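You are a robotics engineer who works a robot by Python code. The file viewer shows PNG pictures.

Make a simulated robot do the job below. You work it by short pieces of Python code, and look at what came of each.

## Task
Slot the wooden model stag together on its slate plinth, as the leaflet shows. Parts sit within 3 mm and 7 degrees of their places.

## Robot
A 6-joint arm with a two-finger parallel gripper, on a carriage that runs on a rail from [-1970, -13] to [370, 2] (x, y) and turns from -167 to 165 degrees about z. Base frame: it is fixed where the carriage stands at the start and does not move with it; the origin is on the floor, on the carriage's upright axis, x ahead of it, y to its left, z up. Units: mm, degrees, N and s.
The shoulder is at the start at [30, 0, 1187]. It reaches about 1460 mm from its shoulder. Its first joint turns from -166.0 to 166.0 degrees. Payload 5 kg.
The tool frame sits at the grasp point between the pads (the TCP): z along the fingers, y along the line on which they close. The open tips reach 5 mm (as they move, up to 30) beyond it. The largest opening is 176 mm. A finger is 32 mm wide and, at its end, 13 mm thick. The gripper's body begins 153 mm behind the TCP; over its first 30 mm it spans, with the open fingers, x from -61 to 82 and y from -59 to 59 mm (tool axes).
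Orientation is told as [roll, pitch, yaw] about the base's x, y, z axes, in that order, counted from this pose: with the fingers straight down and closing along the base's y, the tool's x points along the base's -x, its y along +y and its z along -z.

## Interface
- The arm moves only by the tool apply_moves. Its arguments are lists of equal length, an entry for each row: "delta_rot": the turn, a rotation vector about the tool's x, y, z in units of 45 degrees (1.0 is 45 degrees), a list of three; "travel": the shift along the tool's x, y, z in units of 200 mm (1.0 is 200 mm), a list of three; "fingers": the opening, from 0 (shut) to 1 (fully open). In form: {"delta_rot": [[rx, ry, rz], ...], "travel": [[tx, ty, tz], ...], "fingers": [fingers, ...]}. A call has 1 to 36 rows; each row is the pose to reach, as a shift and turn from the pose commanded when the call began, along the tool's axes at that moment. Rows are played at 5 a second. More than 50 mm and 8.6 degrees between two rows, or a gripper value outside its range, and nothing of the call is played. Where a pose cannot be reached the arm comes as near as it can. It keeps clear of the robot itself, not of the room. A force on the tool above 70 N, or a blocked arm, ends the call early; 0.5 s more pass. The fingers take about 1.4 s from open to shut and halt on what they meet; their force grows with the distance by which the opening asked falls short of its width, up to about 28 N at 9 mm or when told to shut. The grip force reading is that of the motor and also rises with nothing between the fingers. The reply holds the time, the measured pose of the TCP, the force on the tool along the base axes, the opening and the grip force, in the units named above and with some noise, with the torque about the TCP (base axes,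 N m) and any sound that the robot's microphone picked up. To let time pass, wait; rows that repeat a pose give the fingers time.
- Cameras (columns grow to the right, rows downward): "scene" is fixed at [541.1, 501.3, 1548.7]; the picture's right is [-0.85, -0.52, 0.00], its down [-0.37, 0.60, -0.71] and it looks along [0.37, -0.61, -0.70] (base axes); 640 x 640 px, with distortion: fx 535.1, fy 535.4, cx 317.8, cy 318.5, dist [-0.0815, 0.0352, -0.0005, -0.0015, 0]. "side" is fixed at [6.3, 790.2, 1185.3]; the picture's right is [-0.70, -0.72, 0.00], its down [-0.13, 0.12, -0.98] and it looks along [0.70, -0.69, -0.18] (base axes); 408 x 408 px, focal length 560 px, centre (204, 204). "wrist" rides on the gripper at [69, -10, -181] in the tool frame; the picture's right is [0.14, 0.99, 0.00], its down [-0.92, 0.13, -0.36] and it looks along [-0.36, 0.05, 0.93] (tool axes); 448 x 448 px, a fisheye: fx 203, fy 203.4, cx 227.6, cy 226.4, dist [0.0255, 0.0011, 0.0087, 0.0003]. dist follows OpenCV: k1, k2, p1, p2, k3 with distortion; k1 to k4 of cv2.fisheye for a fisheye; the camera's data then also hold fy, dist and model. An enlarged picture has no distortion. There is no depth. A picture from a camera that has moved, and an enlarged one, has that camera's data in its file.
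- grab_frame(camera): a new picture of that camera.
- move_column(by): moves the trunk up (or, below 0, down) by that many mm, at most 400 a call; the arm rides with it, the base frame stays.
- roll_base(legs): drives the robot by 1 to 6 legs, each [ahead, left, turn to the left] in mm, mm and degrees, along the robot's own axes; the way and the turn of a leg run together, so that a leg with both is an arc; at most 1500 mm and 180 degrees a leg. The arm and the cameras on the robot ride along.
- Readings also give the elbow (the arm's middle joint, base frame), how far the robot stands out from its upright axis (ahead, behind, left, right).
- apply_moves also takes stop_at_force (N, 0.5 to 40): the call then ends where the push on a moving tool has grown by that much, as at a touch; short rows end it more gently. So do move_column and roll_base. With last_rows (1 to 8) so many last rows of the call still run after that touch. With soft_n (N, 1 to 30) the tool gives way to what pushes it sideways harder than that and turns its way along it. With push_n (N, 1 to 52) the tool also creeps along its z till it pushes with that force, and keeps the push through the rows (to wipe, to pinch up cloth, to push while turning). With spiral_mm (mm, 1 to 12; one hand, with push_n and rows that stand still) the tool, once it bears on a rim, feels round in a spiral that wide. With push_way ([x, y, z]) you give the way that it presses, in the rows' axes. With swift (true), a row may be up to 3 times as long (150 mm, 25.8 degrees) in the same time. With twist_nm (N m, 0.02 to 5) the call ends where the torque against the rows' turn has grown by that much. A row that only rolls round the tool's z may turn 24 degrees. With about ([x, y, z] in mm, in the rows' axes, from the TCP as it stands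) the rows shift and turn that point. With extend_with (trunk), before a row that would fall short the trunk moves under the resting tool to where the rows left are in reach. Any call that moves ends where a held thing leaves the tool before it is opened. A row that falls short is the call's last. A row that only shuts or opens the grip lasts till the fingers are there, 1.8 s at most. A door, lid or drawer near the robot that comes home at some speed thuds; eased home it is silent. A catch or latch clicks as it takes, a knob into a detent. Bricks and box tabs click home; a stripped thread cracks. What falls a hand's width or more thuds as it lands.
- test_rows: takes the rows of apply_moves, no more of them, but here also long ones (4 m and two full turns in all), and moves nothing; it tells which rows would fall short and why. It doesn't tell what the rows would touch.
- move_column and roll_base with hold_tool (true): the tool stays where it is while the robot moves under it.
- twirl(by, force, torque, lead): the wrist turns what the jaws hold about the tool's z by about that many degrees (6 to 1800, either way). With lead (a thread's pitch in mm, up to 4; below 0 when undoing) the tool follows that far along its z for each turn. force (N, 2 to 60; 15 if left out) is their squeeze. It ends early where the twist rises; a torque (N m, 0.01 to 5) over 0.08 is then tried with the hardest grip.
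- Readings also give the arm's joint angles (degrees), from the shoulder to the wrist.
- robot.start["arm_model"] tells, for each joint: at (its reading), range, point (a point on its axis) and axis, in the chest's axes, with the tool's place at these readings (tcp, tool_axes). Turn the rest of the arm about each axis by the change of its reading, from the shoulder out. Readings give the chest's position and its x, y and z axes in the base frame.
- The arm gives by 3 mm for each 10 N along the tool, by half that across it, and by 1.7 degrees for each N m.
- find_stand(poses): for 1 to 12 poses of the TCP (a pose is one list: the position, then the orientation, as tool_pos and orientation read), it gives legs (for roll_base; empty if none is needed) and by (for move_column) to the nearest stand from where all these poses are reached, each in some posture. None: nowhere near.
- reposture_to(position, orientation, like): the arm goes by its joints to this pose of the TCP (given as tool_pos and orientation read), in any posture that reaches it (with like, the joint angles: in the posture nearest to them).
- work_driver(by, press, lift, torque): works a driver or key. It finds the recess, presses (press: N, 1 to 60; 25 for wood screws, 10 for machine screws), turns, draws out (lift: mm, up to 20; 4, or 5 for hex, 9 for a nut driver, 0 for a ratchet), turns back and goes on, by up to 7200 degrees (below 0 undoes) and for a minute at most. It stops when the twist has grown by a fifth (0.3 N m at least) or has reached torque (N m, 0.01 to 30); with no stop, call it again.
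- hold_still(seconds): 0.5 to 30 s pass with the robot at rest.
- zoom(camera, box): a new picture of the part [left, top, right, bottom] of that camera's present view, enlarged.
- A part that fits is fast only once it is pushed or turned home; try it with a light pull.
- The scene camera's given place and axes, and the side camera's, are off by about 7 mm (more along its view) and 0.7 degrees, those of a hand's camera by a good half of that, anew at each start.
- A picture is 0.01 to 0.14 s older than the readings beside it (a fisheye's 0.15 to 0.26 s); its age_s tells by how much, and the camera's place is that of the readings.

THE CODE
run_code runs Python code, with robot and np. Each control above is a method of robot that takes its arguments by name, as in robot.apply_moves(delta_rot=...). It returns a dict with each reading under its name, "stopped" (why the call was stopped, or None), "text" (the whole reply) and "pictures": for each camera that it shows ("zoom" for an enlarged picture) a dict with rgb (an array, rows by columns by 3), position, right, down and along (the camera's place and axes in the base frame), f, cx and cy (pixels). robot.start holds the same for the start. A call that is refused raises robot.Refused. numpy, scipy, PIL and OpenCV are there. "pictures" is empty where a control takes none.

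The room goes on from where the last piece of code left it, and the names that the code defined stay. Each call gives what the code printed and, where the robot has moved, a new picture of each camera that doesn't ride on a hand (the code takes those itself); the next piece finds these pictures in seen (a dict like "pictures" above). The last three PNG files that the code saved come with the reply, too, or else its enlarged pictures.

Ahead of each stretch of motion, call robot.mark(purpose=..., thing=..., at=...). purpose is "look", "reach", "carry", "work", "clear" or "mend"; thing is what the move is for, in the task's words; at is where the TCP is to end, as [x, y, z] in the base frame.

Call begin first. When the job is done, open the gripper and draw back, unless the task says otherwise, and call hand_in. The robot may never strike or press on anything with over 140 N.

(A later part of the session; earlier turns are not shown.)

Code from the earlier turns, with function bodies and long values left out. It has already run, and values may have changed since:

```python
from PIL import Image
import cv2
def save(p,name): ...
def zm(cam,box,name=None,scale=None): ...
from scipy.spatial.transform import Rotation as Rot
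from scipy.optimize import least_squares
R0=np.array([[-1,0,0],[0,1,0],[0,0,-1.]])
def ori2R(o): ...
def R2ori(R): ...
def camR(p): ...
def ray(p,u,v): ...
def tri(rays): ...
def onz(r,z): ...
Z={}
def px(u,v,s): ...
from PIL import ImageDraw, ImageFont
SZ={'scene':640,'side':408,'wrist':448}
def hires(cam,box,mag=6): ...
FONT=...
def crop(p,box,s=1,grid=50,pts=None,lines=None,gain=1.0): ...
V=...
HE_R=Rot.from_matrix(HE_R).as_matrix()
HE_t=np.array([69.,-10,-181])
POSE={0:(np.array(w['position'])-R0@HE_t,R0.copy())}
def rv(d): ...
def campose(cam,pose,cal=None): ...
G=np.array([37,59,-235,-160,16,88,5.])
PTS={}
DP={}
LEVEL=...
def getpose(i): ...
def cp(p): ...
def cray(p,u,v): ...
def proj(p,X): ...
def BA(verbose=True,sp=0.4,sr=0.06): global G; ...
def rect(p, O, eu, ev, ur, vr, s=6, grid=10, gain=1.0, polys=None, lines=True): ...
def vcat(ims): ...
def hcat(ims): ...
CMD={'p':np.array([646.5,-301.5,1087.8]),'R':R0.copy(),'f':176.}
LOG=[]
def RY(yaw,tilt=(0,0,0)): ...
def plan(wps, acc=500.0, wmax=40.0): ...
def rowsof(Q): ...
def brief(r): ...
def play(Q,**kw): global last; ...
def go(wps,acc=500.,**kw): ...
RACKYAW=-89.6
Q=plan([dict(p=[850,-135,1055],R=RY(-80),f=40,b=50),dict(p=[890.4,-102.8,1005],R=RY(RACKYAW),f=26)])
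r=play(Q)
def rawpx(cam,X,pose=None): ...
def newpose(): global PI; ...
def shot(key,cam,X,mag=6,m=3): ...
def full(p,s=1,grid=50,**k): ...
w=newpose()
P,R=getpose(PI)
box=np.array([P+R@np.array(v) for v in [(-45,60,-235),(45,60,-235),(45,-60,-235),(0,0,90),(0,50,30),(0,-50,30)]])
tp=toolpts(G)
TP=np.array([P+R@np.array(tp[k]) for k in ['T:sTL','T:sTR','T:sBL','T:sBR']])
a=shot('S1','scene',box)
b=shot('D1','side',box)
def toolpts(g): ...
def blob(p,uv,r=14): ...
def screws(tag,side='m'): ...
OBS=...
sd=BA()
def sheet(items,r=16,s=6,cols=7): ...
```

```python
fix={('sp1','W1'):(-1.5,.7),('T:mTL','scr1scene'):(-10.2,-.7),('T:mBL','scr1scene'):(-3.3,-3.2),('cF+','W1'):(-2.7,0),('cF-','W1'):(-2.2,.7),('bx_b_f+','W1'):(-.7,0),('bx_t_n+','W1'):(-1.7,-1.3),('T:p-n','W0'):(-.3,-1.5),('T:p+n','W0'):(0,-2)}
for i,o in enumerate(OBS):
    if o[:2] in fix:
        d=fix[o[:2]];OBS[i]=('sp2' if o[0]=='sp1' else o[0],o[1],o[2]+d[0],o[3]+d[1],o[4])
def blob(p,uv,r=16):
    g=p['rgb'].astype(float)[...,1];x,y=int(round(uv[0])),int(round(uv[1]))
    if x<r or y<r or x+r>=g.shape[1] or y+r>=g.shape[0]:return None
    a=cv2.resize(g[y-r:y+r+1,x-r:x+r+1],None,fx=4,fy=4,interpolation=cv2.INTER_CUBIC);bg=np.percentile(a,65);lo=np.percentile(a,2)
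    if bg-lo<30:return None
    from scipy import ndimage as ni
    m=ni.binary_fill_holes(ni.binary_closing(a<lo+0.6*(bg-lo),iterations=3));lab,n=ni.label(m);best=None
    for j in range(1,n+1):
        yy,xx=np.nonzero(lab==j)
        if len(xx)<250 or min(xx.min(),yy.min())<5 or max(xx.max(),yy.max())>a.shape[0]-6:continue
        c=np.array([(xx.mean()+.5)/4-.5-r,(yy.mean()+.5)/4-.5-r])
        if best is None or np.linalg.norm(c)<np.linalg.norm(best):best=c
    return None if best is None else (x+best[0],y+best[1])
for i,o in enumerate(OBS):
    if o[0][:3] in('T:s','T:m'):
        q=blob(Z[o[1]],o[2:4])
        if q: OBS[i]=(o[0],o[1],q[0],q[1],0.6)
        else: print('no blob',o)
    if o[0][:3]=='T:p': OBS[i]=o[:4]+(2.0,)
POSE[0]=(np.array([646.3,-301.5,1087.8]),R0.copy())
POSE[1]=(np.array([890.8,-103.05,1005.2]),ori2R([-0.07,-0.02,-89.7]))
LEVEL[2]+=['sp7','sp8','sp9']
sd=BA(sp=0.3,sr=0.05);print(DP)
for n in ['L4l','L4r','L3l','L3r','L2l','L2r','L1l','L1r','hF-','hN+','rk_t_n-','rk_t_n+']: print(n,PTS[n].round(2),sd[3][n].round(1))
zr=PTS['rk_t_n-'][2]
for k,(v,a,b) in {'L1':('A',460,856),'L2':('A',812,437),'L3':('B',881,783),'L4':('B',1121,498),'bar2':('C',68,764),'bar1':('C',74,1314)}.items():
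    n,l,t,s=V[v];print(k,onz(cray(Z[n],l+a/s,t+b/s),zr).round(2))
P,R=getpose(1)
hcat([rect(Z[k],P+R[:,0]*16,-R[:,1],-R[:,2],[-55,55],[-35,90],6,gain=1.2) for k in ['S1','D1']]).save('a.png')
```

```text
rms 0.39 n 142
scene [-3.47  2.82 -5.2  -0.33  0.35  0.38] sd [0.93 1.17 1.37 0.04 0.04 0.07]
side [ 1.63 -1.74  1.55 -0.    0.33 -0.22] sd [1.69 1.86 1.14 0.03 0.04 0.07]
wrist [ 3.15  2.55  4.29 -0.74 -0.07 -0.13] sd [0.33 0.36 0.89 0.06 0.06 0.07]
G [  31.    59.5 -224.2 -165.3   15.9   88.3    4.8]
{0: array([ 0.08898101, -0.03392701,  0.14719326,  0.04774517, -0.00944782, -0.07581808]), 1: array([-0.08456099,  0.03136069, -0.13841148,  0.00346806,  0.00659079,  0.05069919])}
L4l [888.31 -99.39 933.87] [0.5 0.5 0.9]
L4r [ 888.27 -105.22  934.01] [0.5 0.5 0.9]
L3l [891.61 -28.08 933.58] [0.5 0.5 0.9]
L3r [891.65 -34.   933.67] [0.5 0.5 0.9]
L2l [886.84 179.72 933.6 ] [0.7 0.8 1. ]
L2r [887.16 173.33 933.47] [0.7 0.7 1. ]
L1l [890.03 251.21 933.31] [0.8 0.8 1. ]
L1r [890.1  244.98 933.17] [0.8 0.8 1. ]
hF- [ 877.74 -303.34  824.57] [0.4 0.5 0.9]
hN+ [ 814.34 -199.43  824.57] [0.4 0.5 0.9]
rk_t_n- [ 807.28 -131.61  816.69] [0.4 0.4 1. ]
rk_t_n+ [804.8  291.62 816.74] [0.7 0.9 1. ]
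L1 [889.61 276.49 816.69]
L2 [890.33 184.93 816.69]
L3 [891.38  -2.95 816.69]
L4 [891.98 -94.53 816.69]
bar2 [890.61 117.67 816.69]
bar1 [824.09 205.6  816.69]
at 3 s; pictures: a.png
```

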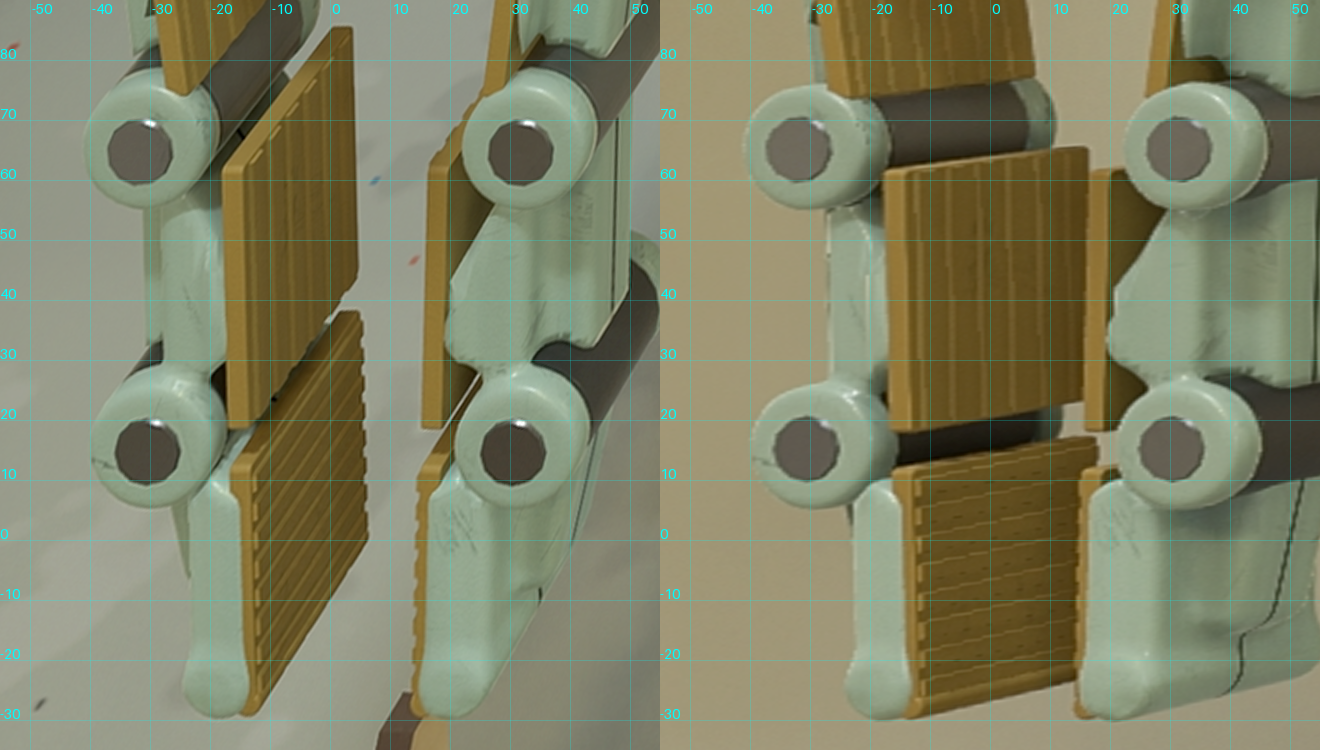

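```python
from scipy import ndimage as ni
def mir(h): return h+[(-x,z) for x,z in h[::-1]]
SW=3.1
SH={}
# origin: legs at the bottom of the top slot; others at the top of their lower slot (body: hind slot)
f=[(-184.6,816),(-184.6,826),(-181.3,832),(-180,866.5),(-181.5,877),(-181.2,887),(-187.5,912),(-190.8,934),(-188.7,949),(-185.2,952.6),(-178.7,952.5),(-177,949.7),(-177.2,932.7),(-171,932.7),(-170.8,949.7),(-169.2,952.5),(-163.2,952.4),(-158.7,948.3),(-157.2,934.2),(-161.6,912),(-168.8,887),(-169,876),(-170.8,866.5),(-171.2,832),(-168.5,826),(-168.5,816)]
SH['front']=np.array(f)-[-174.1,932.7]
h=[(-275.2,816),(-275.1,825),(-272.8,831),(-272.3,864.5),(-276.4,876.6),(-268,894.3),(-269.1,912),(-272.7,936.5),(-267.3,949.3),(-260,953.7),(-252.3,953.3),(-250.8,950.5),(-251.1,933.3),(-244.9,933.2),(-244.5,950.2),(-242.8,953),(-236.3,952.5),(-231.6,947.2),(-230.4,926.5),(-239.5,904.5),(-254.3,884),(-262,866),(-262.6,831),(-259.1,825),(-259.2,816)]
SH['hind']=np.array(h)-[-248,933.25]
SH['bar']=np.array(mir([(SW,1),(SW,11.3),(SW+1.6,14),(34.8,14),(37,11.5),(37,-15),(34.8,-17.5),(24+SW+1.6,-17.5),(24+SW,-14.8),(24+SW,0),(24-SW,0),(24-SW,-14.8),(24-SW-1.6,-17.5)]))
b=[(-253,816.4),(-259,821),(-264.5,836),(-268.3,853),(-279.8,862.5),(-276.8,869.5),(-274.5,869.5),(-266.3,865.4),(-236,864.4),(-212.3,860.6),(-210.6,857.8),(-210.6,843.7),(-204.4,843.7),(-204.4,857.2),(-202.8,860),(-189.3,859.8),(-187.6,857),(-187.6,843.7),(-181.4,843.7),(-181.4,857),(-179.8,859.9),(-166.3,861.5),(-164.6,858.8),(-164.6,843.7),(-158.4,843.7),(-158.4,860),(-156.8,862.9),(-141.8,868.6),(-132.6,882),(-127.3,901),(-122.8,921.7),(-115.8,928.4),(-111.5,928.4),(-109.8,925.6),(-109.8,914.5),(-103.6,914.5),(-103.6,925.6),(-102,928.4),(-94.6,928.4),(-92.9,925.6),(-92.9,914.5),(-86.7,914.5),(-86.7,925.6),(-85.1,928.4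),(-80.5,928),(-71.5,919.2),(-53,910.3),(-50.4,904),(-54.6,897.6),(-77.5,896.3),(-88.8,892.4),(-94.6,879),(-98.5,853),(-104.5,828),(-111,816.4)]
SH['body']=np.array(b)-[-233.3,826.3]
class Part:
    def __init__(s,shape,p,R,th=6.):
        s.shape=shape;s.p=np.array(p,float);s.R=np.array(R,float);s.th=th
    @property
    def poly(s):
        P=SH[s.shape];a=(P[:,0]*np.roll(P[:,1],-1)-P[:,1]*np.roll(P[:,0],-1)).sum();return P if a>0 else P[::-1]
    def W(s,x): return s.p+np.asarray(x,float)@s.R.T
def inpoly(P,q):
    x,y=q[:,0:1],q[:,1:2];a=P[None];b=np.roll(P,-1,0)[None]
    c=((a[...,1]>y)!=(b[...,1]>y))&(x<(b[...,0]-a[...,0])*(y-a[...,1])/(b[...,1]-a[...,1]+1e-12)+a[...,0]);return c.sum(1)%2==1
def hidden(X,C,occ):
    h=np.zeros(len(X),bool)
    for o in occ:
        x=(X-o.p)@o.R;c=(C-o.p)@o.R;d=c-x;L=np.linalg.norm(d,axis=1);P=o.poly
        dy=np.where(np.abs(d[:,1])<1e-6,1e-6,d[:,1]);ta=(-o.th/2-x[:,1])/dy;tb=(o.th/2-x[:,1])/dy
        t0=np.maximum(np.minimum(ta,tb),0.8/L);t1=np.minimum(np.maximum(ta,tb),1);ok=t1>t0+1e-6
        if not ok.any():continue
        for a in np.linspace(0.02,0.98,9):
            t=t0+(t1-t0)*a;h|=ok&inpoly(P,(x+d*t[:,None])[:,[0,2]])
    return h
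def samples(pt,p,occ=(),ds=1.0,sel=None):
    C=cp(p)[0];c=(C-pt.p)@pt.R;P=pt.poly;X=[];T=[];N=[];hh=pt.th/2
    for a,b in zip(P,np.roll(P,-1,0)):
        L=np.linalg.norm(b-a)
        if L<2:continue
        t=(b-a)/L;n=np.array([t[1],-t[0]]);sv=n@(c[[0,2]]-a)>0
        for sg in(-1,1):
            fv=c[1]*sg>hh
            if not(fv or sv):continue
            for l in np.linspace(0.8,L-0.8,max(2,int(L/ds))):
                q=a+t*l;X.append([q[0],sg*hh,q[1]]);T.append([t[0],0,t[1]]);N.append([n[0],sg,n[1]])
    X,T,N=map(np.array,(X,T,N));k=~hidden(pt.W(X+0.03*N),C,[pt]+[o for o in occ if o is not pt])
    if sel:k&=sel(X,pt.W(X))
    uv=proj(p,pt.W(X));H,W=p['rgb'].shape[:2];k&=(uv[:,0]>8)&(uv[:,1]>8)&(uv[:,0]<W-9)&(uv[:,1]<H-9)
    return X[k],T[k]
def edgefind(p,uv,nrm,w):
    if 'sm' not in p:p['sm']=cv2.GaussianBlur(p['rgb'].astype(np.float32),(0,0),0.7)
    s=np.arange(-w-1,w+1.01,0.25);tg=np.c_[-nrm[:,1],nrm[:,0]];pr=0
    for o in(-1,0,1):
        g=(uv[:,None]+o*tg[:,None]+nrm[:,None]*s[None,:,None]).astype(np.float32);pr=pr+cv2.remap(p['sm'],g[...,0],g[...,1],cv2.INTER_CUBIC)/3
    d=np.linalg.norm(pr[:,4:]-pr[:,:-4],axis=2);s=s[2:-2]
    sc=np.minimum(d,15+0.2*d)*np.exp(-0.5*(s/(w*0.9))**2);pk=np.zeros_like(d,bool);pk[:,1:-1]=(d[:,1:-1]>=d[:,2:])&(d[:,1:-1]>d[:,:-2])
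    j=np.argmax(sc*pk,1);i=np.arange(len(j));ok=pk[i,j]&(d[i,j]>3.5);j=np.clip(j,1,len(s)-2)
    den=d[i,j-1]-2*d[i,j]+d[i,j+1];off=s[j]+0.125*(d[i,j-1]-d[i,j+1])/np.where(den<-1e-6,den,-1e9)
    return off,ok,d[i,j]
def fit(pt,keys,occ=(),sel=None,ws=(6,4,2.5,2),prior=(3,3,3,2,2,2),verbose=True):
    p0,R0_=pt.p.copy(),pt.R.copy();x=np.zeros(6);pr=np.array(prior,float)
    for w in ws:
        D=[]
        for k in keys:
            p=Z[k];X,T=samples(pt,p,occ,sel=sel)
            if len(X)<3:continue
            uv=proj(p,pt.W(X));t=proj(p,pt.W(X+T*.1))-uv;t/=np.linalg.norm(t,axis=1)[:,None];n=np.c_[t[:,1],-t[:,0]]
            off,ok,g=edgefind(p,uv,n,w);D.append((p,X[ok],(uv+n*off[:,None])[ok],n[ok],np.clip(g[ok]/12,.3,1)))
        def res(x):
            R=R0_@rv(x[3:]);P=p0+R0_@x[:3]
            return np.concatenate([((proj(p,P+X@R.T)-uv)*n).sum(1)*g for p,X,uv,n,g in D]+[x/pr])
        s=least_squares(res,x,loss='cauchy',f_scale=max(0.5,w/4));x=s.x;pt.R=R0_@rv(x[3:]);pt.p=p0+R0_@x[:3]
    if verbose:print(pt.shape,'p',pt.p.round(2),'ang',pang(pt).round(2),'moved',x.round(2),'n',[len(d[1]) for d in D],'med',np.median(np.abs(s.fun)).round(2))
    return x
def pang(pt): return Rot.from_matrix(pt.R).as_euler('ZYX',degrees=True)   # heading, pitch (in plane), lean (out of plane)
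def PR(h,pitch=0,lean=0): return Rot.from_euler('ZYX',[h,pitch,lean],degrees=True).as_matrix()
def overlay(k,pts,occ=(),s=2,m=20,sel=None,box=None):
    p=Z[k];uv=np.concatenate([proj(p,q.W(samples(q,p,occ,1.5,sel)[0])) for q in pts])
    bx=np.r_[uv.min(0)-m,uv.max(0)+m].astype(int) if box is None else box;im=crop(p,bx,s,0,gain=1.25);d=ImageDraw.Draw(im)
    for u,v in uv:x,y=(u-bx[0])*s,(v-bx[1])*s;d.rectangle([x-.5,y-.5,x+.5,y+.5],fill=(0,255,0))
    return im
PT={}
for k,sh,ln in [('L1','hind',-.2),('L2','front',1.7),('L3','hind',0),('L4','front',1.8)]:
    PT[k]=Part(sh,(PTS[k+'l']+PTS[k+'r'])/2+[3,0,0],PR(-89.66,0,ln))
PT['body']=Part('body',[956.4-1.6+.8+3,233.3+.7,826.6],PR(-89.66))
PT['bar1']=Part('bar',[824.3+3,168.4,822],PR(-89.66));PT['bar2']=Part('bar',[890.8+3,80.5,822],PR(-89.66))
above=lambda X,W:W[:,2]>818.5
for k in PT: fit(PT[k],['S0','D0'],PT.values(),above)
hcat([overlay('S0',[PT['L1'],PT['L2'],PT['body']],PT.values(),1.6,sel=above),overlay('D0',[PT['L1']],PT.values(),2.4,sel=above)]).save('a.png')
```

```text
hind p [892.87 248.22 933.41] ang [-89.91   0.09  -0.04] moved [-0.13 -0.2   0.17  0.16  0.09 -0.25] n [519, 506] med 0.24
front p [889.88 176.74 933.96] ang [-90.02  -1.15   1.55] moved [-0.22 -0.1   0.42 -0.16 -1.16 -0.32] n [504, 472] med 0.21
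hind p [894.77 -31.   933.35] ang [-89.92   0.09  -0.04] moved [-0.03  0.14 -0.28 -0.04  0.09 -0.26] n [469, 499] med 0.17
front p [ 891.65 -102.48  933.92] ang [-89.81  -0.97   1.48] moved [ 0.18  0.36 -0.04 -0.32 -0.97 -0.12] n [492, 416] med 0.19
body p [958.99 233.94 826.73] ang [-89.62   0.01   0.07] moved [0.06 0.39 0.13 0.07 0.01 0.04] n [859, 741] med 0.25
bar p [827.66 168.4  821.82] ang [-89.65  -0.02   0.07] moved [ 0.    0.36 -0.18  0.07 -0.02  0.01] n [216, 244] med 0.11
bar p [894.21  80.33 821.85] ang [-89.64   0.03   0.28] moved [ 0.17  0.41 -0.15  0.28  0.03  0.02] n [245, 244] med 0.14
at 3 s; pictures: a.png
```

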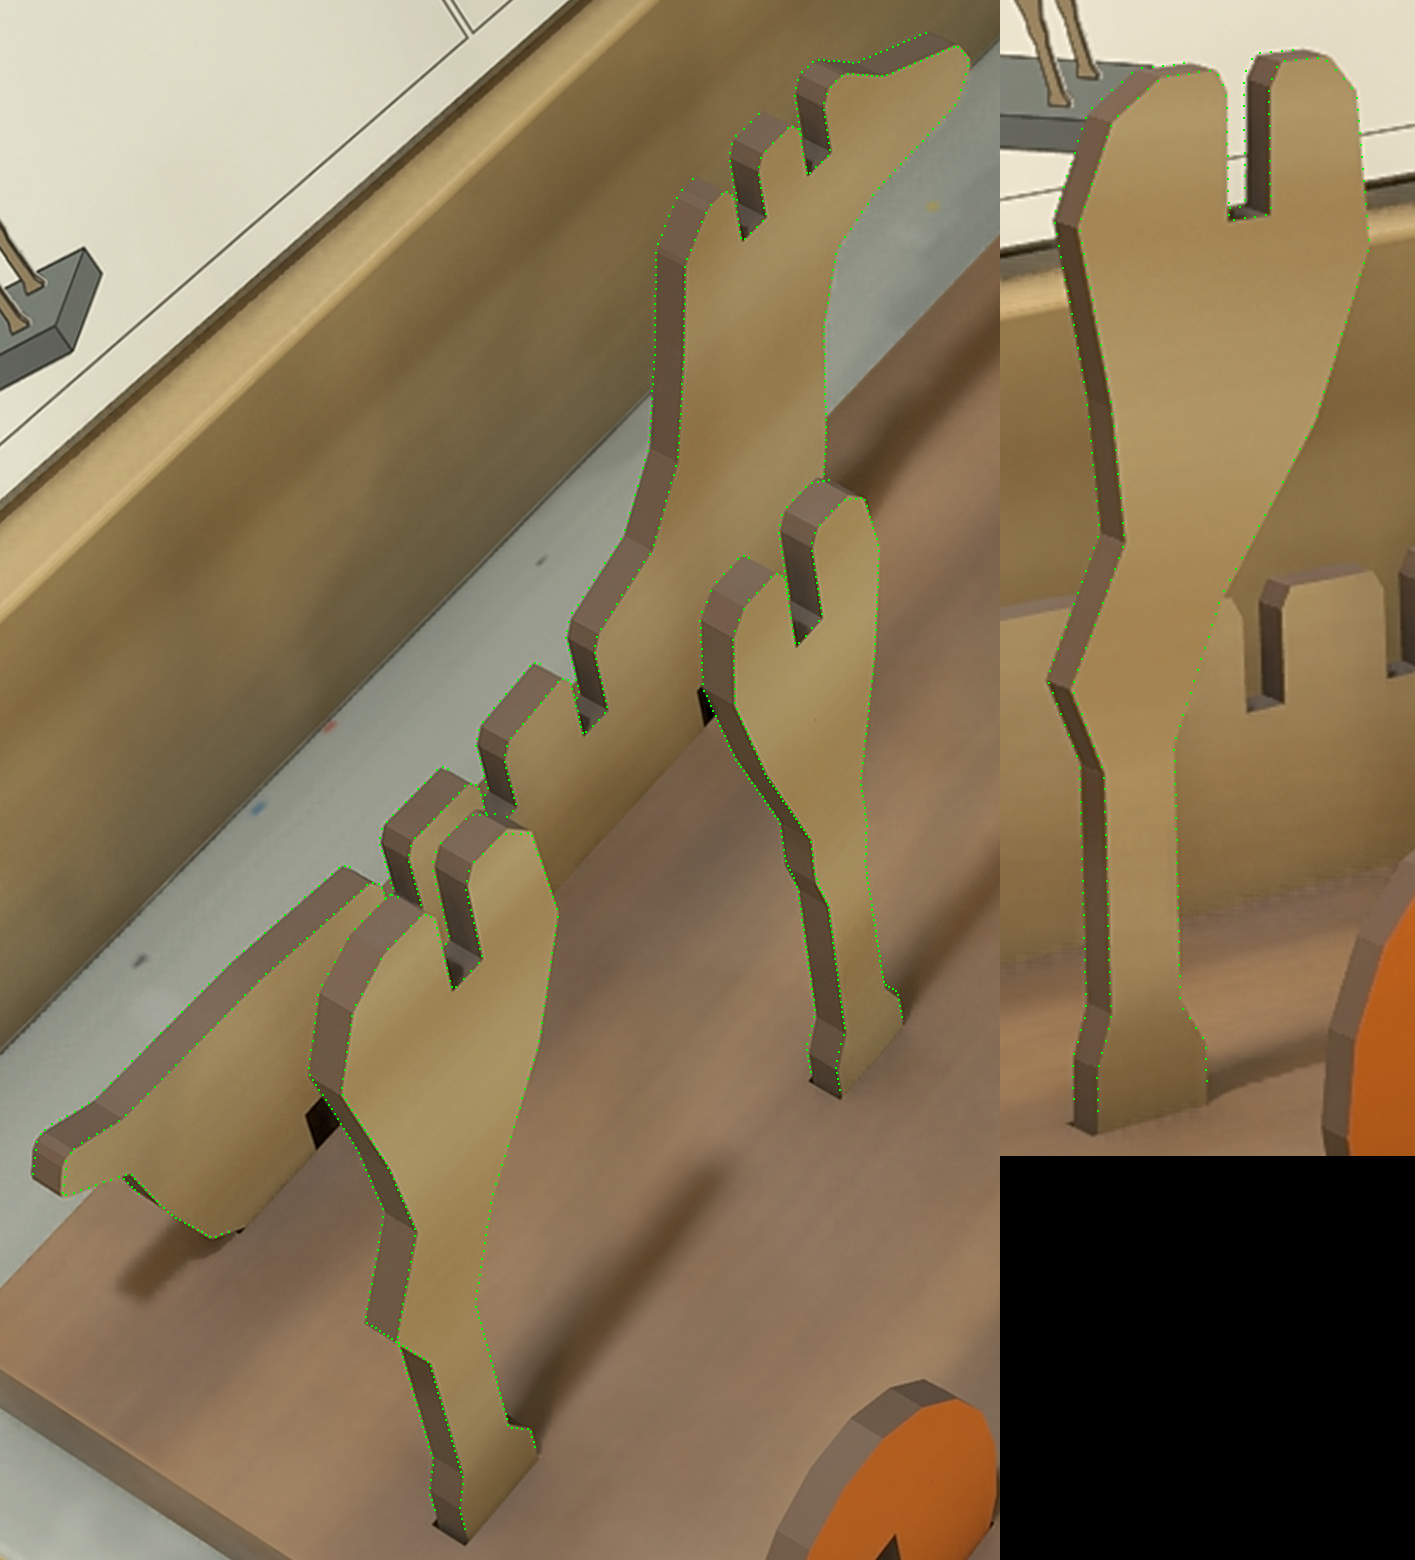

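```python
def refine(items,occ_of=None,sel=None,sv=0.4,fit_th=True,ws=(3,2,2)):
    # items: list of (part, keys); common shape
    sh=items[0][0].shape;SH[sh]=items[0][0].poly.copy();P0=SH[sh].copy();nV=len(P0)
    for w in ws:
        P=SH[sh].copy();A=P;B=np.roll(P,-1,0);D=[]
        for j,(pt,keys) in enumerate(items):
            for k in keys:
                p=Z[k];X,T=samples(pt,p,occ_of or (),0.7,sel)
                if len(X)<3:continue
                uv=proj(p,pt.W(X));t=proj(p,pt.W(X+T*.1))-uv;t/=np.linalg.norm(t,axis=1)[:,None];n=np.c_[t[:,1],-t[:,0]]
                off,ok,g=edgefind(p,uv,n,w);X=X[ok];q=X[:,[0,2]]
                al=np.clip(((q[:,None]-A)*(B-A)).sum(2)/((B-A)**2).sum(1),0,1);e=np.argmin(np.linalg.norm(A+al[...,None]*(B-A)-q[:,None],axis=2),1)
                D.append((j,p,e,al[np.arange(len(e)),e],np.sign(X[:,1]),(uv+n*off[:,None])[ok],n[ok],np.clip(g[ok]/12,.3,1)))
        th0=items[0][0].th
        def res(x):
            Pn=x[:2*nV].reshape(-1,2);th=x[2*nV];r=[]
            for j,p,e,al,sg,uv,n,g in D:
                pt=items[j][0];d=x[2*nV+1+6*j:][:6];q=Pn[e]*(1-al[:,None])+Pn[(e+1)%nV]*al[:,None];X=np.c_[q[:,0],sg*th/2,q[:,1]]
                r.append(((proj(p,pt.p+pt.R@d[:3]+X@(pt.R@rv(d[3:])).T)-uv)*n).sum(1)*g)
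            return np.concatenate(r+[(Pn-P0).ravel()*0.3/sv,x[2*nV+1:]*0.5,[(th-th0)*(0.1 if fit_th else 1000)]])
        s=least_squares(res,np.r_[P.ravel(),th0,np.zeros(6*len(items))],loss='soft_l1',f_scale=0.3);x=s.x;SH[sh]=x[:2*nV].reshape(-1,2)
        for j,(pt,_) in enumerate(items):
            d=x[2*nV+1+6*j:][:6];pt.p=pt.p+pt.R@d[:3];pt.R=pt.R@rv(d[3:]);pt.th=x[2*nV]
    print(sh,'th',x[2*nV].round(2),'med',np.median(np.abs(s.fun)).round(3))
    for pt,_ in items:print('  ',pt.p.round(2),pang(pt).round(2))
K0=['S0','D0'];occ=list(PT.values())
refine([(PT['L2'],K0),(PT['L4'],K0+['W0'])],occ,above);print(SH['front'].round(2).tolist())
refine([(PT['L1'],K0),(PT['L3'],K0+['W0'])],occ,above);print(SH['hind'].round(2).tolist())
refine([(PT['body'],K0)],occ,above);print(SH['body'].round(2).tolist())
refine([(PT['bar1'],K0),(PT['bar2'],K0)],occ,above);print(SH['bar'].round(2).tolist())
```

```text
front th 5.95 med 0.097
   [889.88 176.71 933.66] [-89.56  -1.18   1.61]
   [ 891.57 -102.37  933.66] [-89.55  -1.18   1.61]
[[5.65, -116.7], [5.76, -108.95], [2.9, -101.76], [3.13, -66.06], [5.27, -57.18], [5.08, -46.11], [12.55, -20.36], [17.03, 1.53], [15.33, 15.56], [12.38, 19.82], [5.12, 19.96], [3.46, 16.97], [3.07, 0.11], [-3.21, 0.16], [-2.77, 16.91], [-4.49, 20.2], [-11.67, 20.31], [-14.8, 16.34], [-17.08, 2.31], [-13.48, -19.8], [-7.06, -45.64], [-7.75, -56.7], [-5.95, -65.75], [-7.18, -101.68], [-10.36, -108.58], [-10.44, -116.7]]
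hind th 5.98 med 0.108
   [892.93 248.11 933.37] [-89.68   0.14   0.02]
   [894.77 -31.05 933.31] [-89.67   0.16  -0.01]
[[-11.23, -117.25], [-10.97, -108.44], [-14.6, -101.32], [-14.13, -67.54], [-5.96, -49.16], [8.56, -28.56], [17.53, -6.85], [16.42, 14.17], [12.63, 19.44], [5.43, 19.67], [3.72, 16.79], [2.97, -0.07], [-3.3, 0.04], [-2.64, 17.05], [-4.17, 20.13], [-12.26, 20.52], [-19.55, 15.78], [-25.12, 3.01], [-21.18, -21.14], [-19.97, -39.17], [-28.74, -56.8], [-24.3, -68.94], [-24.67, -100.88], [-26.99, -107.92], [-27.37, -117.24]]
body th 6.0 med 0.078
   [958.97 234.04 826.79] [-89.59   0.1    0.04]
[[121.92, -9.73], [128.72, 2.01], [134.68, 26.75], [138.7, 52.17], [144.73, 66.33], [155.8, 70.26], [178.73, 71.3], [183.59, 77.42], [180.57, 84.39], [161.74, 93.19], [152.65, 102.19], [148.4, 102.29], [146.84, 99.28], [146.78, 88.25], [140.46, 88.3], [140.39, 99.27], [138.75, 102.31], [131.39, 102.19], [129.78, 99.2], [129.81, 88.26], [123.49, 88.25], [123.37, 99.19], [121.81, 102.28], [117.61, 102.2], [110.6, 95.28], [106.06, 75.06], [100.7, 55.46], [91.45, 42.18], [76.74, 36.32], [74.98, 33.07], [75.03, 17.32], [68.65, 17.29], [68.64, 32.22], [67.11, 35.12], [53.74, 33.51], [52.03, 30.36], [52.04, 17.28], [45.65, 17.26], [45.68, 30.53], [44.0, 33.48], [30.61, 33.85], [29.05, 30.91], [29.09, 17.31], [22.67, 17.22], [22.68, 31.28], [21.05, 34.26], [-3.19, 38.12], [-33.06, 39.09], [-41.93, 43.09], [-44.46, 43.24], [-47.06, 36.09], [-35.12, 26.91], [-31.85, 12.29], [-26.05, -4.86], [-19.96, -10.22]]
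bar th 6.09 med 0.06
   [827.68 168.4  821.82] [-89.7   -0.11   0.04]
   [894.19  80.38 821.85] [-89.68  -0.08   0.17]
[[-3.24, 0.94], [-3.24, 10.91], [-4.82, 14.02], [-34.94, 14.05], [-36.89, 12.02], [-37.0, -15.0], [-34.8, -17.5], [-28.7, -17.5], [-27.03, -14.8], [-27.15, 0.04], [-20.78, -0.03], [-20.73, -14.8], [-19.3, -17.5], [19.3, -17.5], [20.96, -14.8], [20.75, 0.05], [27.06, -0.16], [27.05, -14.8], [28.7, -17.5], [34.8, -17.5], [37.0, -15.0], [36.81, 12.18], [34.87, 13.96], [4.84, 14.0], [3.23, 11.0], [3.22, 0.98]]
at 3 s; pictures: none, as the robot has not moved
```

```python
def renorm(sh,ang,org):
    M=rv([0,ang,0]);P=np.c_[SH[sh][:,0]-org[0],np.zeros(len(SH[sh])),SH[sh][:,1]-org[1]]@M;SH[sh]=P[:,[0,2]]
    for q in PT.values():
        if q.shape==sh:q.p=q.W([org[0],0,org[1]]);q.R=q.R@M;q.th=6.
renorm('front',1.18,(-0.07,0.13));renorm('hind',2.55,(-0.16,0));renorm('body',-0.05,(0,0));renorm('bar',0.05,(0,0))
print(SH['front'].round(1).tolist());print(SH['hind'].round(1).tolist())
q=PT['L4'];g=q.W([0,0,10.5]);Rg=q.R@R0
robot.mark(purpose='reach',thing='first front leg',at=g.round(1).tolist())
off=np.array([-.3,.2,0])
Q=plan([dict(p=q.W([0,0,50])+off,R=Rg,v=100,b=8),dict(p=g+off,v=80)],acc=300)
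Q=np.vstack([Q,Q[-1]]);Q[-1,6]=0
r=play(Q)
w=newpose();P,R=getpose(PI)
bx=q.W([[-30,0,60],[30,0,60],[0,30,60],[0,-30,60],[-15,0,-125],[15,0,-125]])
a=shot('s','scene',bx);b=shot('d','side',bx);c=shot('w','wrist',q.W([[0,0,-120],[0,0,0]]))
SH['finger']=np.array([(-17,-30),(17,-30),(17,150),(-17,150.)])
SH['knuckle']=np.array([(-21,5),(21,5),(21,150),(-21,150.)])
def fingers(wd=6):
    P,R=getpose(PI);Rp=R@R0
    return [Part('finger',P+Rp[:,1]*s*(wd/2+6.6),Rp,13) for s in(-1,1)]+[Part('knuckle',P+Rp[:,1]*s*(wd/2+18),Rp,22) for s in(-1,1)]
def OCC(): return list(PT.values())+fingers(max(6,last['gripper_width']))
fit(q,['s','d'],OCC(),above)
hcat([overlay('s',[q],OCC(),2,100,above),overlay('d',[q],OCC(),2,100,above),full(c,1.5)]).save('a.png')
```

```text
[[8.1, -116.7], [8.1, -108.9], [5.1, -101.8], [4.6, -66.1], [6.5, -57.2], [6.1, -46.1], [13.0, -20.2], [17.1, 1.8], [15.1, 15.7], [12.0, 19.9], [4.8, 19.9], [3.2, 16.9], [3.1, 0.0], [-3.1, -0.0], [-3.0, 16.7], [-4.8, 20.0], [-12.0, 19.9], [-15.1, 15.9], [-17.0, 1.8], [-13.0, -20.2], [-6.0, -45.9], [-6.5, -57.0], [-4.5, -66.0], [-5.0, -101.9], [-8.1, -108.9], [-8.0, -117.0]]
[[-5.8, -117.6], [-6.0, -108.8], [-9.9, -101.9], [-11.0, -68.1], [-3.6, -49.4], [10.0, -28.1], [18.0, -6.1], [15.9, 14.9], [11.9, 20.0], [4.7, 19.9], [3.1, 16.9], [3.1, 0.1], [-3.1, -0.1], [-3.2, 16.9], [-4.9, 19.9], [-13.0, 20.0], [-20.1, 14.9], [-25.1, 1.9], [-20.1, -22.1], [-18.1, -40.0], [-26.0, -58.0], [-21.0, -69.9], [-20.0, -101.9], [-22.0, -109.0], [-22.0, -118.3]]
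t 5.6 pos [890.7, -102.8, 944.6] ori [1.7, 0.0, -89.8] F [-0.1, 0.0, 0.0] M [0.0, -0.01, 0.03] w 5.9 g 26.5 stop None | cmd [ 890.97 -102.1   944.28] [  1.61   0.   -89.52]
    {"joints allow a turn about the tool's z of": [90.0, -250.0]}
pose 2 from cam [ 892.06 -102.69  943.48] [  1.76  -0.24 -89.82] read [890.7, -102.8, 944.6] [1.7, 0.0, -89.8]
front p [ 891.29 -102.18  934.13] ang [-89.62   0.03   1.68] moved [-0.13 -0.26  0.35  0.07  0.03 -0.1 ] n [318, 251] med 0.09
at 6 s; pictures: scene, side, a.png
```

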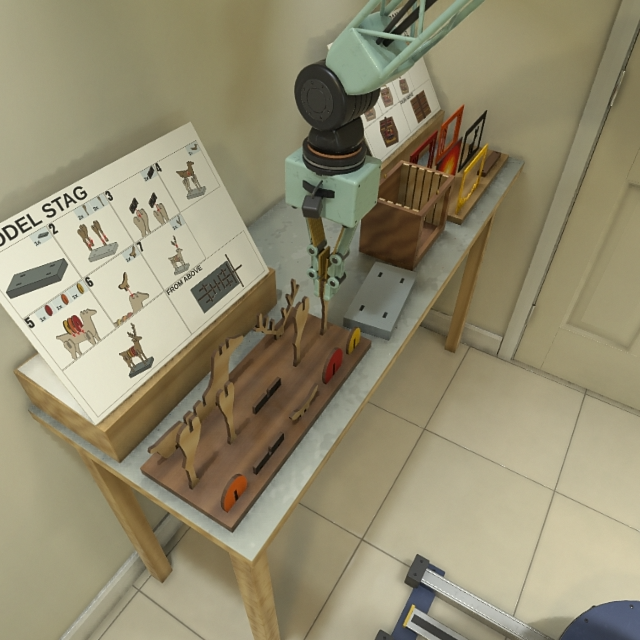

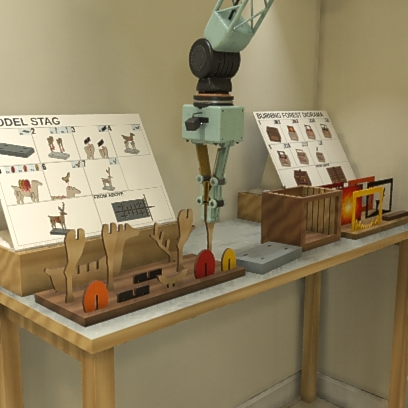

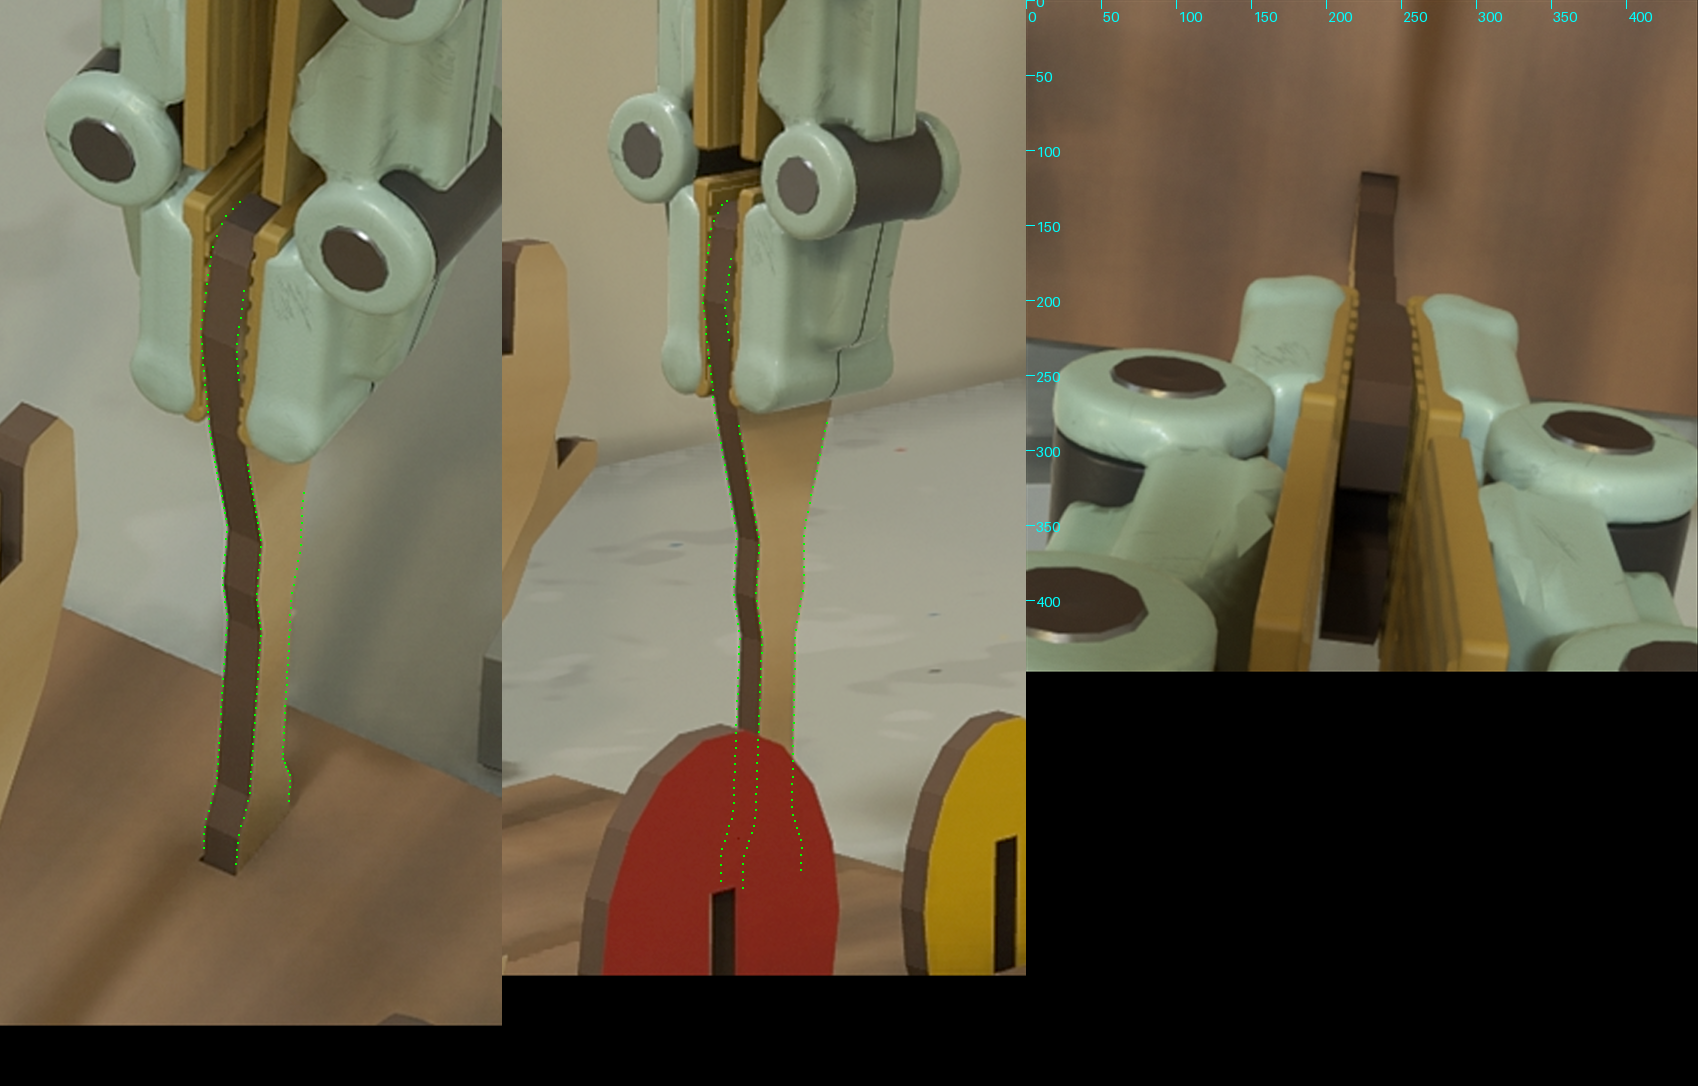

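```python
SH['front']=np.array(mir([(3.2,0),(3.2,17),(4.8,20),(12,20),(15,16),(17,2),(13,-20),(6,-46),(6.5,-57),(4.5,-66),(5,-102),(8,-109),(8,-117)]),float)
SH['hind']=np.array([[-6,-117],[-6,-109],[-10,-102],[-11,-68],[-3.6,-49.4],[10,-28],[18,-6],[16,15],[12,20],[4.8,20],[3.2,17],[3.2,0],[-3.2,0],[-3.2,17],[-4.8,20],[-13,20],[-20,15],[-25,2],[-20,-22],[-18,-40],[-26,-58],[-21,-70],[-20,-102],[-22,-109],[-22,-117]],float)
PC=np.mean([PTS[k] for k in ['hF+','hF-','hN+','hN-']],0)
PL=Part('plinth',PC,PR(-81.75))
def plsegs(hl=8.25,hw=3.22):
    S=[]
    for cu,cv_,a,b in [(u,v,hl,hw) for u in(-56,56) for v in(-24,24)]+[(0,0,95,48)]:
        c=[(cu-a,cv_-b),(cu+a,cv_-b),(cu+a,cv_+b),(cu-a,cv_+b)]
        for i in range(4):S.append((np.r_[c[i],0],np.r_[c[(i+1)%4],0]))
    X=[];T=[]
    for a,b in S:
        L=np.linalg.norm(b-a)
        for l in np.linspace(1,L-1,int(L/(0.7 if L<20 else 4))):X.append(a+(b-a)*l/L);T.append((b-a)/L)
    return np.array(X),np.array(T)
_samples=samples
def samples(pt,p,occ=(),ds=1.0,sel=None):
    if pt.shape!='plinth':return _samples(pt,p,occ,ds,sel)
    X,T=plsegs();k=~hidden(pt.W(X),cp(p)[0],occ)
    if sel:k&=sel(X,pt.W(X))
    uv=proj(p,pt.W(X));H,W=p['rgb'].shape[:2];k&=(uv[:,0]>8)&(uv[:,1]>8)&(uv[:,0]<W-9)&(uv[:,1]<H-9);return X[k],T[k]
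fit(PL,['S0','D0','W0'],prior=(3,3,3,.001,.001,2),ws=(3,2,2))
PL.R=PR(pang(PL)[0])
HELD={}
def attach(q): HELD.update(q=q,p=CMD['R'].T@(q.p-CMD['p']),R=CMD['R'].T@q.R)
def follow(): q=HELD['q'];q.p=CMD['p']+CMD['R']@HELD['p'];q.R=CMD['R']@HELD['R']
def toolfor(p,R): Rt=R@HELD['R'].T;return dict(p=np.array(p)-Rt@HELD['p'],R=Rt)
attach(q)
tgt=toolfor(PL.W([56,24,143]),PL.R)
robot.mark(purpose='carry',thing='first front leg',at=(tgt['p']-[0,0,26]).round(1).tolist())
up=CMD['p']+q.R[:,2]*22
r=go([dict(p=up,v=50),dict(p=CMD['p']+q.R[:,2]*55,v=120,b=25),dict(p=tgt['p']+[0,0,22],R=tgt['R'],v=180,b=20),dict(p=tgt['p'],v=80)],acc=350)
follow();w=newpose()
bx=q.W([[-25,0,10],[25,0,10],[-25,0,-150],[25,0,-150]])
a=shot('s','scene',bx);b=shot('d','side',bx);c=shot('w','wrist',q.W([[0,0,-140],[0,0,-40]]))
fit(q,['s','d'],OCC(),lambda X,W:X[:,2]>-116,ws=(10,6,3,2))
hcat([overlay('s',[q],OCC(),2.3,90),overlay('d',[q],OCC(),2.3,90),full(c,1.5)]).save('a.png')
```

```text
plinth p [ 846.12 -251.45  824.68] ang [-81.77  -0.    -0.  ] moved [ 0.09  0.05  0.11 -0.   -0.   -0.02] n [397, 384, 390] med 0.21
t 8.5 pos [877.1, -301.2, 978.1] ori [-0.3, 0.0, -81.7] F [-0.5, 0.5, -0.8] M [-0.03, -0.08, 0.0] w 5.9 g 26.4 stop None | cmd [ 877.85 -303.36  977.84] [ -0.07  -0.03 -81.67]
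    {"joints allow a turn about the tool's z of": [110.0, -230.0]}
pose 3 from cam [ 876.76 -302.54  978.66] [ -0.31  -0.17 -81.79] read [877.1, -301.2, 978.1] [-0.3, 0.0, -81.7]
front p [ 876.97 -302.28  967.67] ang [-82.05  -0.03  -0.24] moved [-1.27 -0.74 -0.01 -0.24 -0.03 -0.28] n [308, 337] med 0.1
at 8 s; pictures: scene, side, a.png
```

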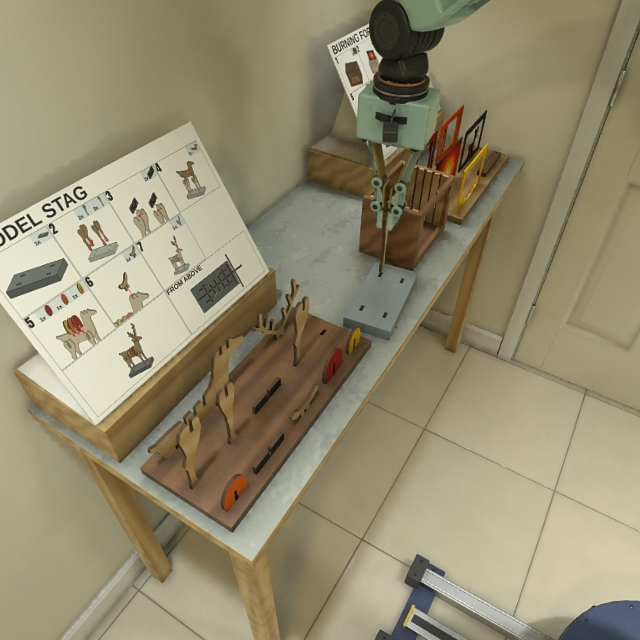

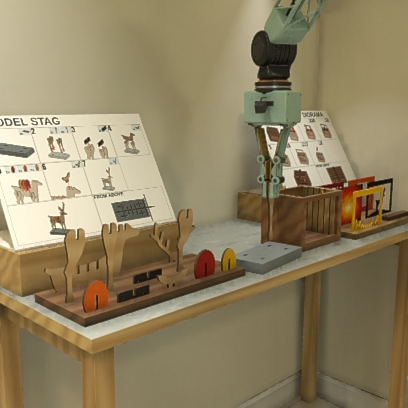

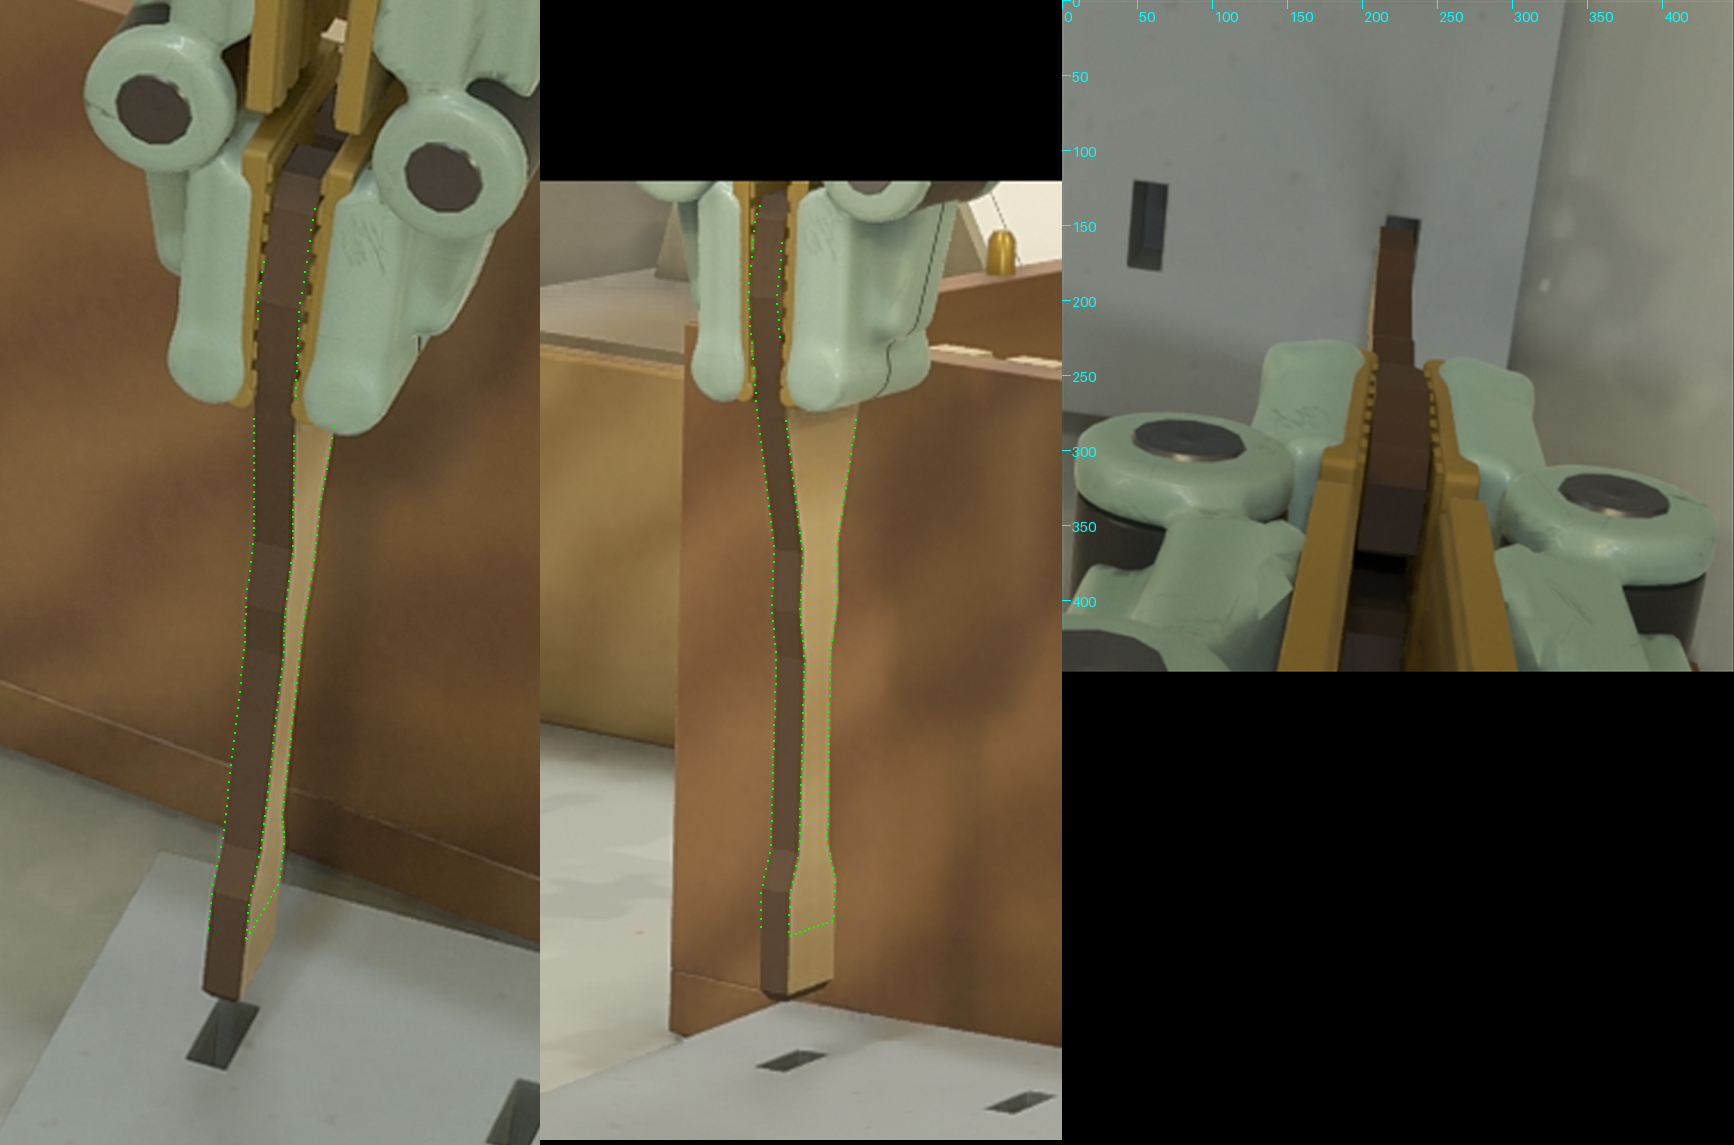

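```python
for sh in ['front','hind']: SH[sh][SH[sh][:,1]<-116,1]=-127.5
def rel(q,ref=None,x=(0,0,0)):
    ref=ref or PL;return (q.W(x)-ref.p)@ref.R,Rot.from_matrix(ref.R.T@q.R).as_euler('ZYX',degrees=True)
def newpose():
    global PI
    PI=max(POSE)+1;POSE[PI]=(np.array(last['tool_pos']),ori2R(last['orientation']))
def legshots(q):
    bx=q.W([[-30,0,10],[25,0,10],[-30,0,-150],[25,0,-150]]);shot('s','scene',bx);shot('d','side',q.W([[-25,0,-5],[20,0,-5],[-25,0,-147],[20,0,-147]]),m=0)
legshots(q)
fit(q,['s','d'],OCC(),lambda X,W:X[:,2]>-127)
print('tab',np.round(rel(q,x=(0,0,-128)),2))
pl=Part('plinth',PL.p,PL.R);fit(pl,['s','d'],OCC(),prior=(3,3,3,.001,.001,2),ws=(3,2,2))
hcat([rect(Z[k],q.W([0,-3,0]),q.R[:,0],q.R[:,2],[-25,20],[-140,-100],14,5,gain=1.3) for k in 'sd']).save('a.png')
```

```text
front p [ 876.96 -302.27  967.65] ang [-82.05  -0.04  -0.24] moved [-0.01 -0.01 -0.02  0.   -0.01  0.  ] n [341, 357] med 0.09
tab [[54.8  22.71 14.97]
 [-0.28 -0.04 -0.24]]
plinth p [ 846.1  -251.16  824.75] ang [-81.77  -0.    -0.  ] moved [-0.29  0.02  0.07 -0.   -0.    0.  ] n [205, 202] med 0.23
at 8 s; pictures: a.png
```

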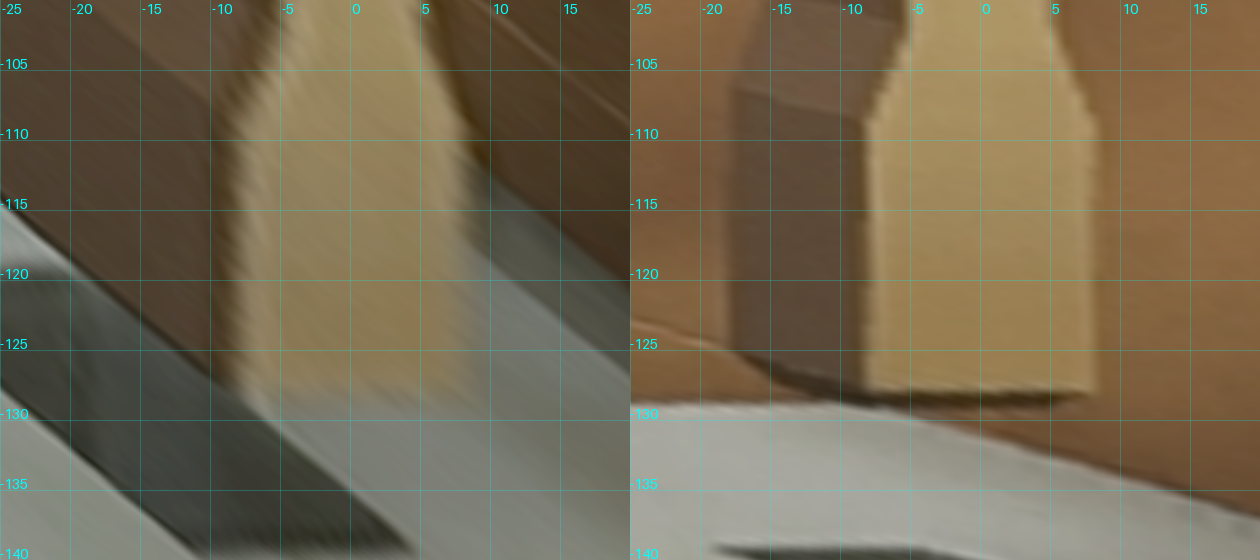

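```python
for sh in ['front','hind']: SH[sh][SH[sh][:,1]<-116,1]=-128
PL.p=np.array([846.11,-251.25,824.72])
attach(q)
r=go([dict(toolfor(PL.W([56,24,131.5]),PL.R),v=30)],acc=150)
follow();newpose();legshots(q)
fit(q,['s','d'],OCC(),lambda X,W:X[:,2]>-127.9)
print('tab',np.round(rel(q,x=(0,0,-128)),2))
hcat([overlay(k,[q,PL],OCC(),2,30) for k in 'sd']).save('a.png')
```

```text
t 9.4 pos [880.0, -305.7, 967.3] ori [0.2, 0.1, -81.3] F [-0.5, 0.3, -0.8] M [0.02, 0.0, 0.0] w 5.9 g 26.6 stop None | cmd [ 878.73 -304.34  966.41] [  0.17   0.01 -81.39]
    {"joints allow a turn about the tool's z of": [110.0, -230.0]}
front p [ 879.3  -304.15  956.75] ang [-81.73   0.     0.27] moved [1.1  1.28 0.53 0.27 0.   0.05] n [389, 367] med 0.08
tab [[57.1  25.87  4.03]
 [ 0.05  0.    0.27]]
at 9 s; pictures: scene, side, a.png
```

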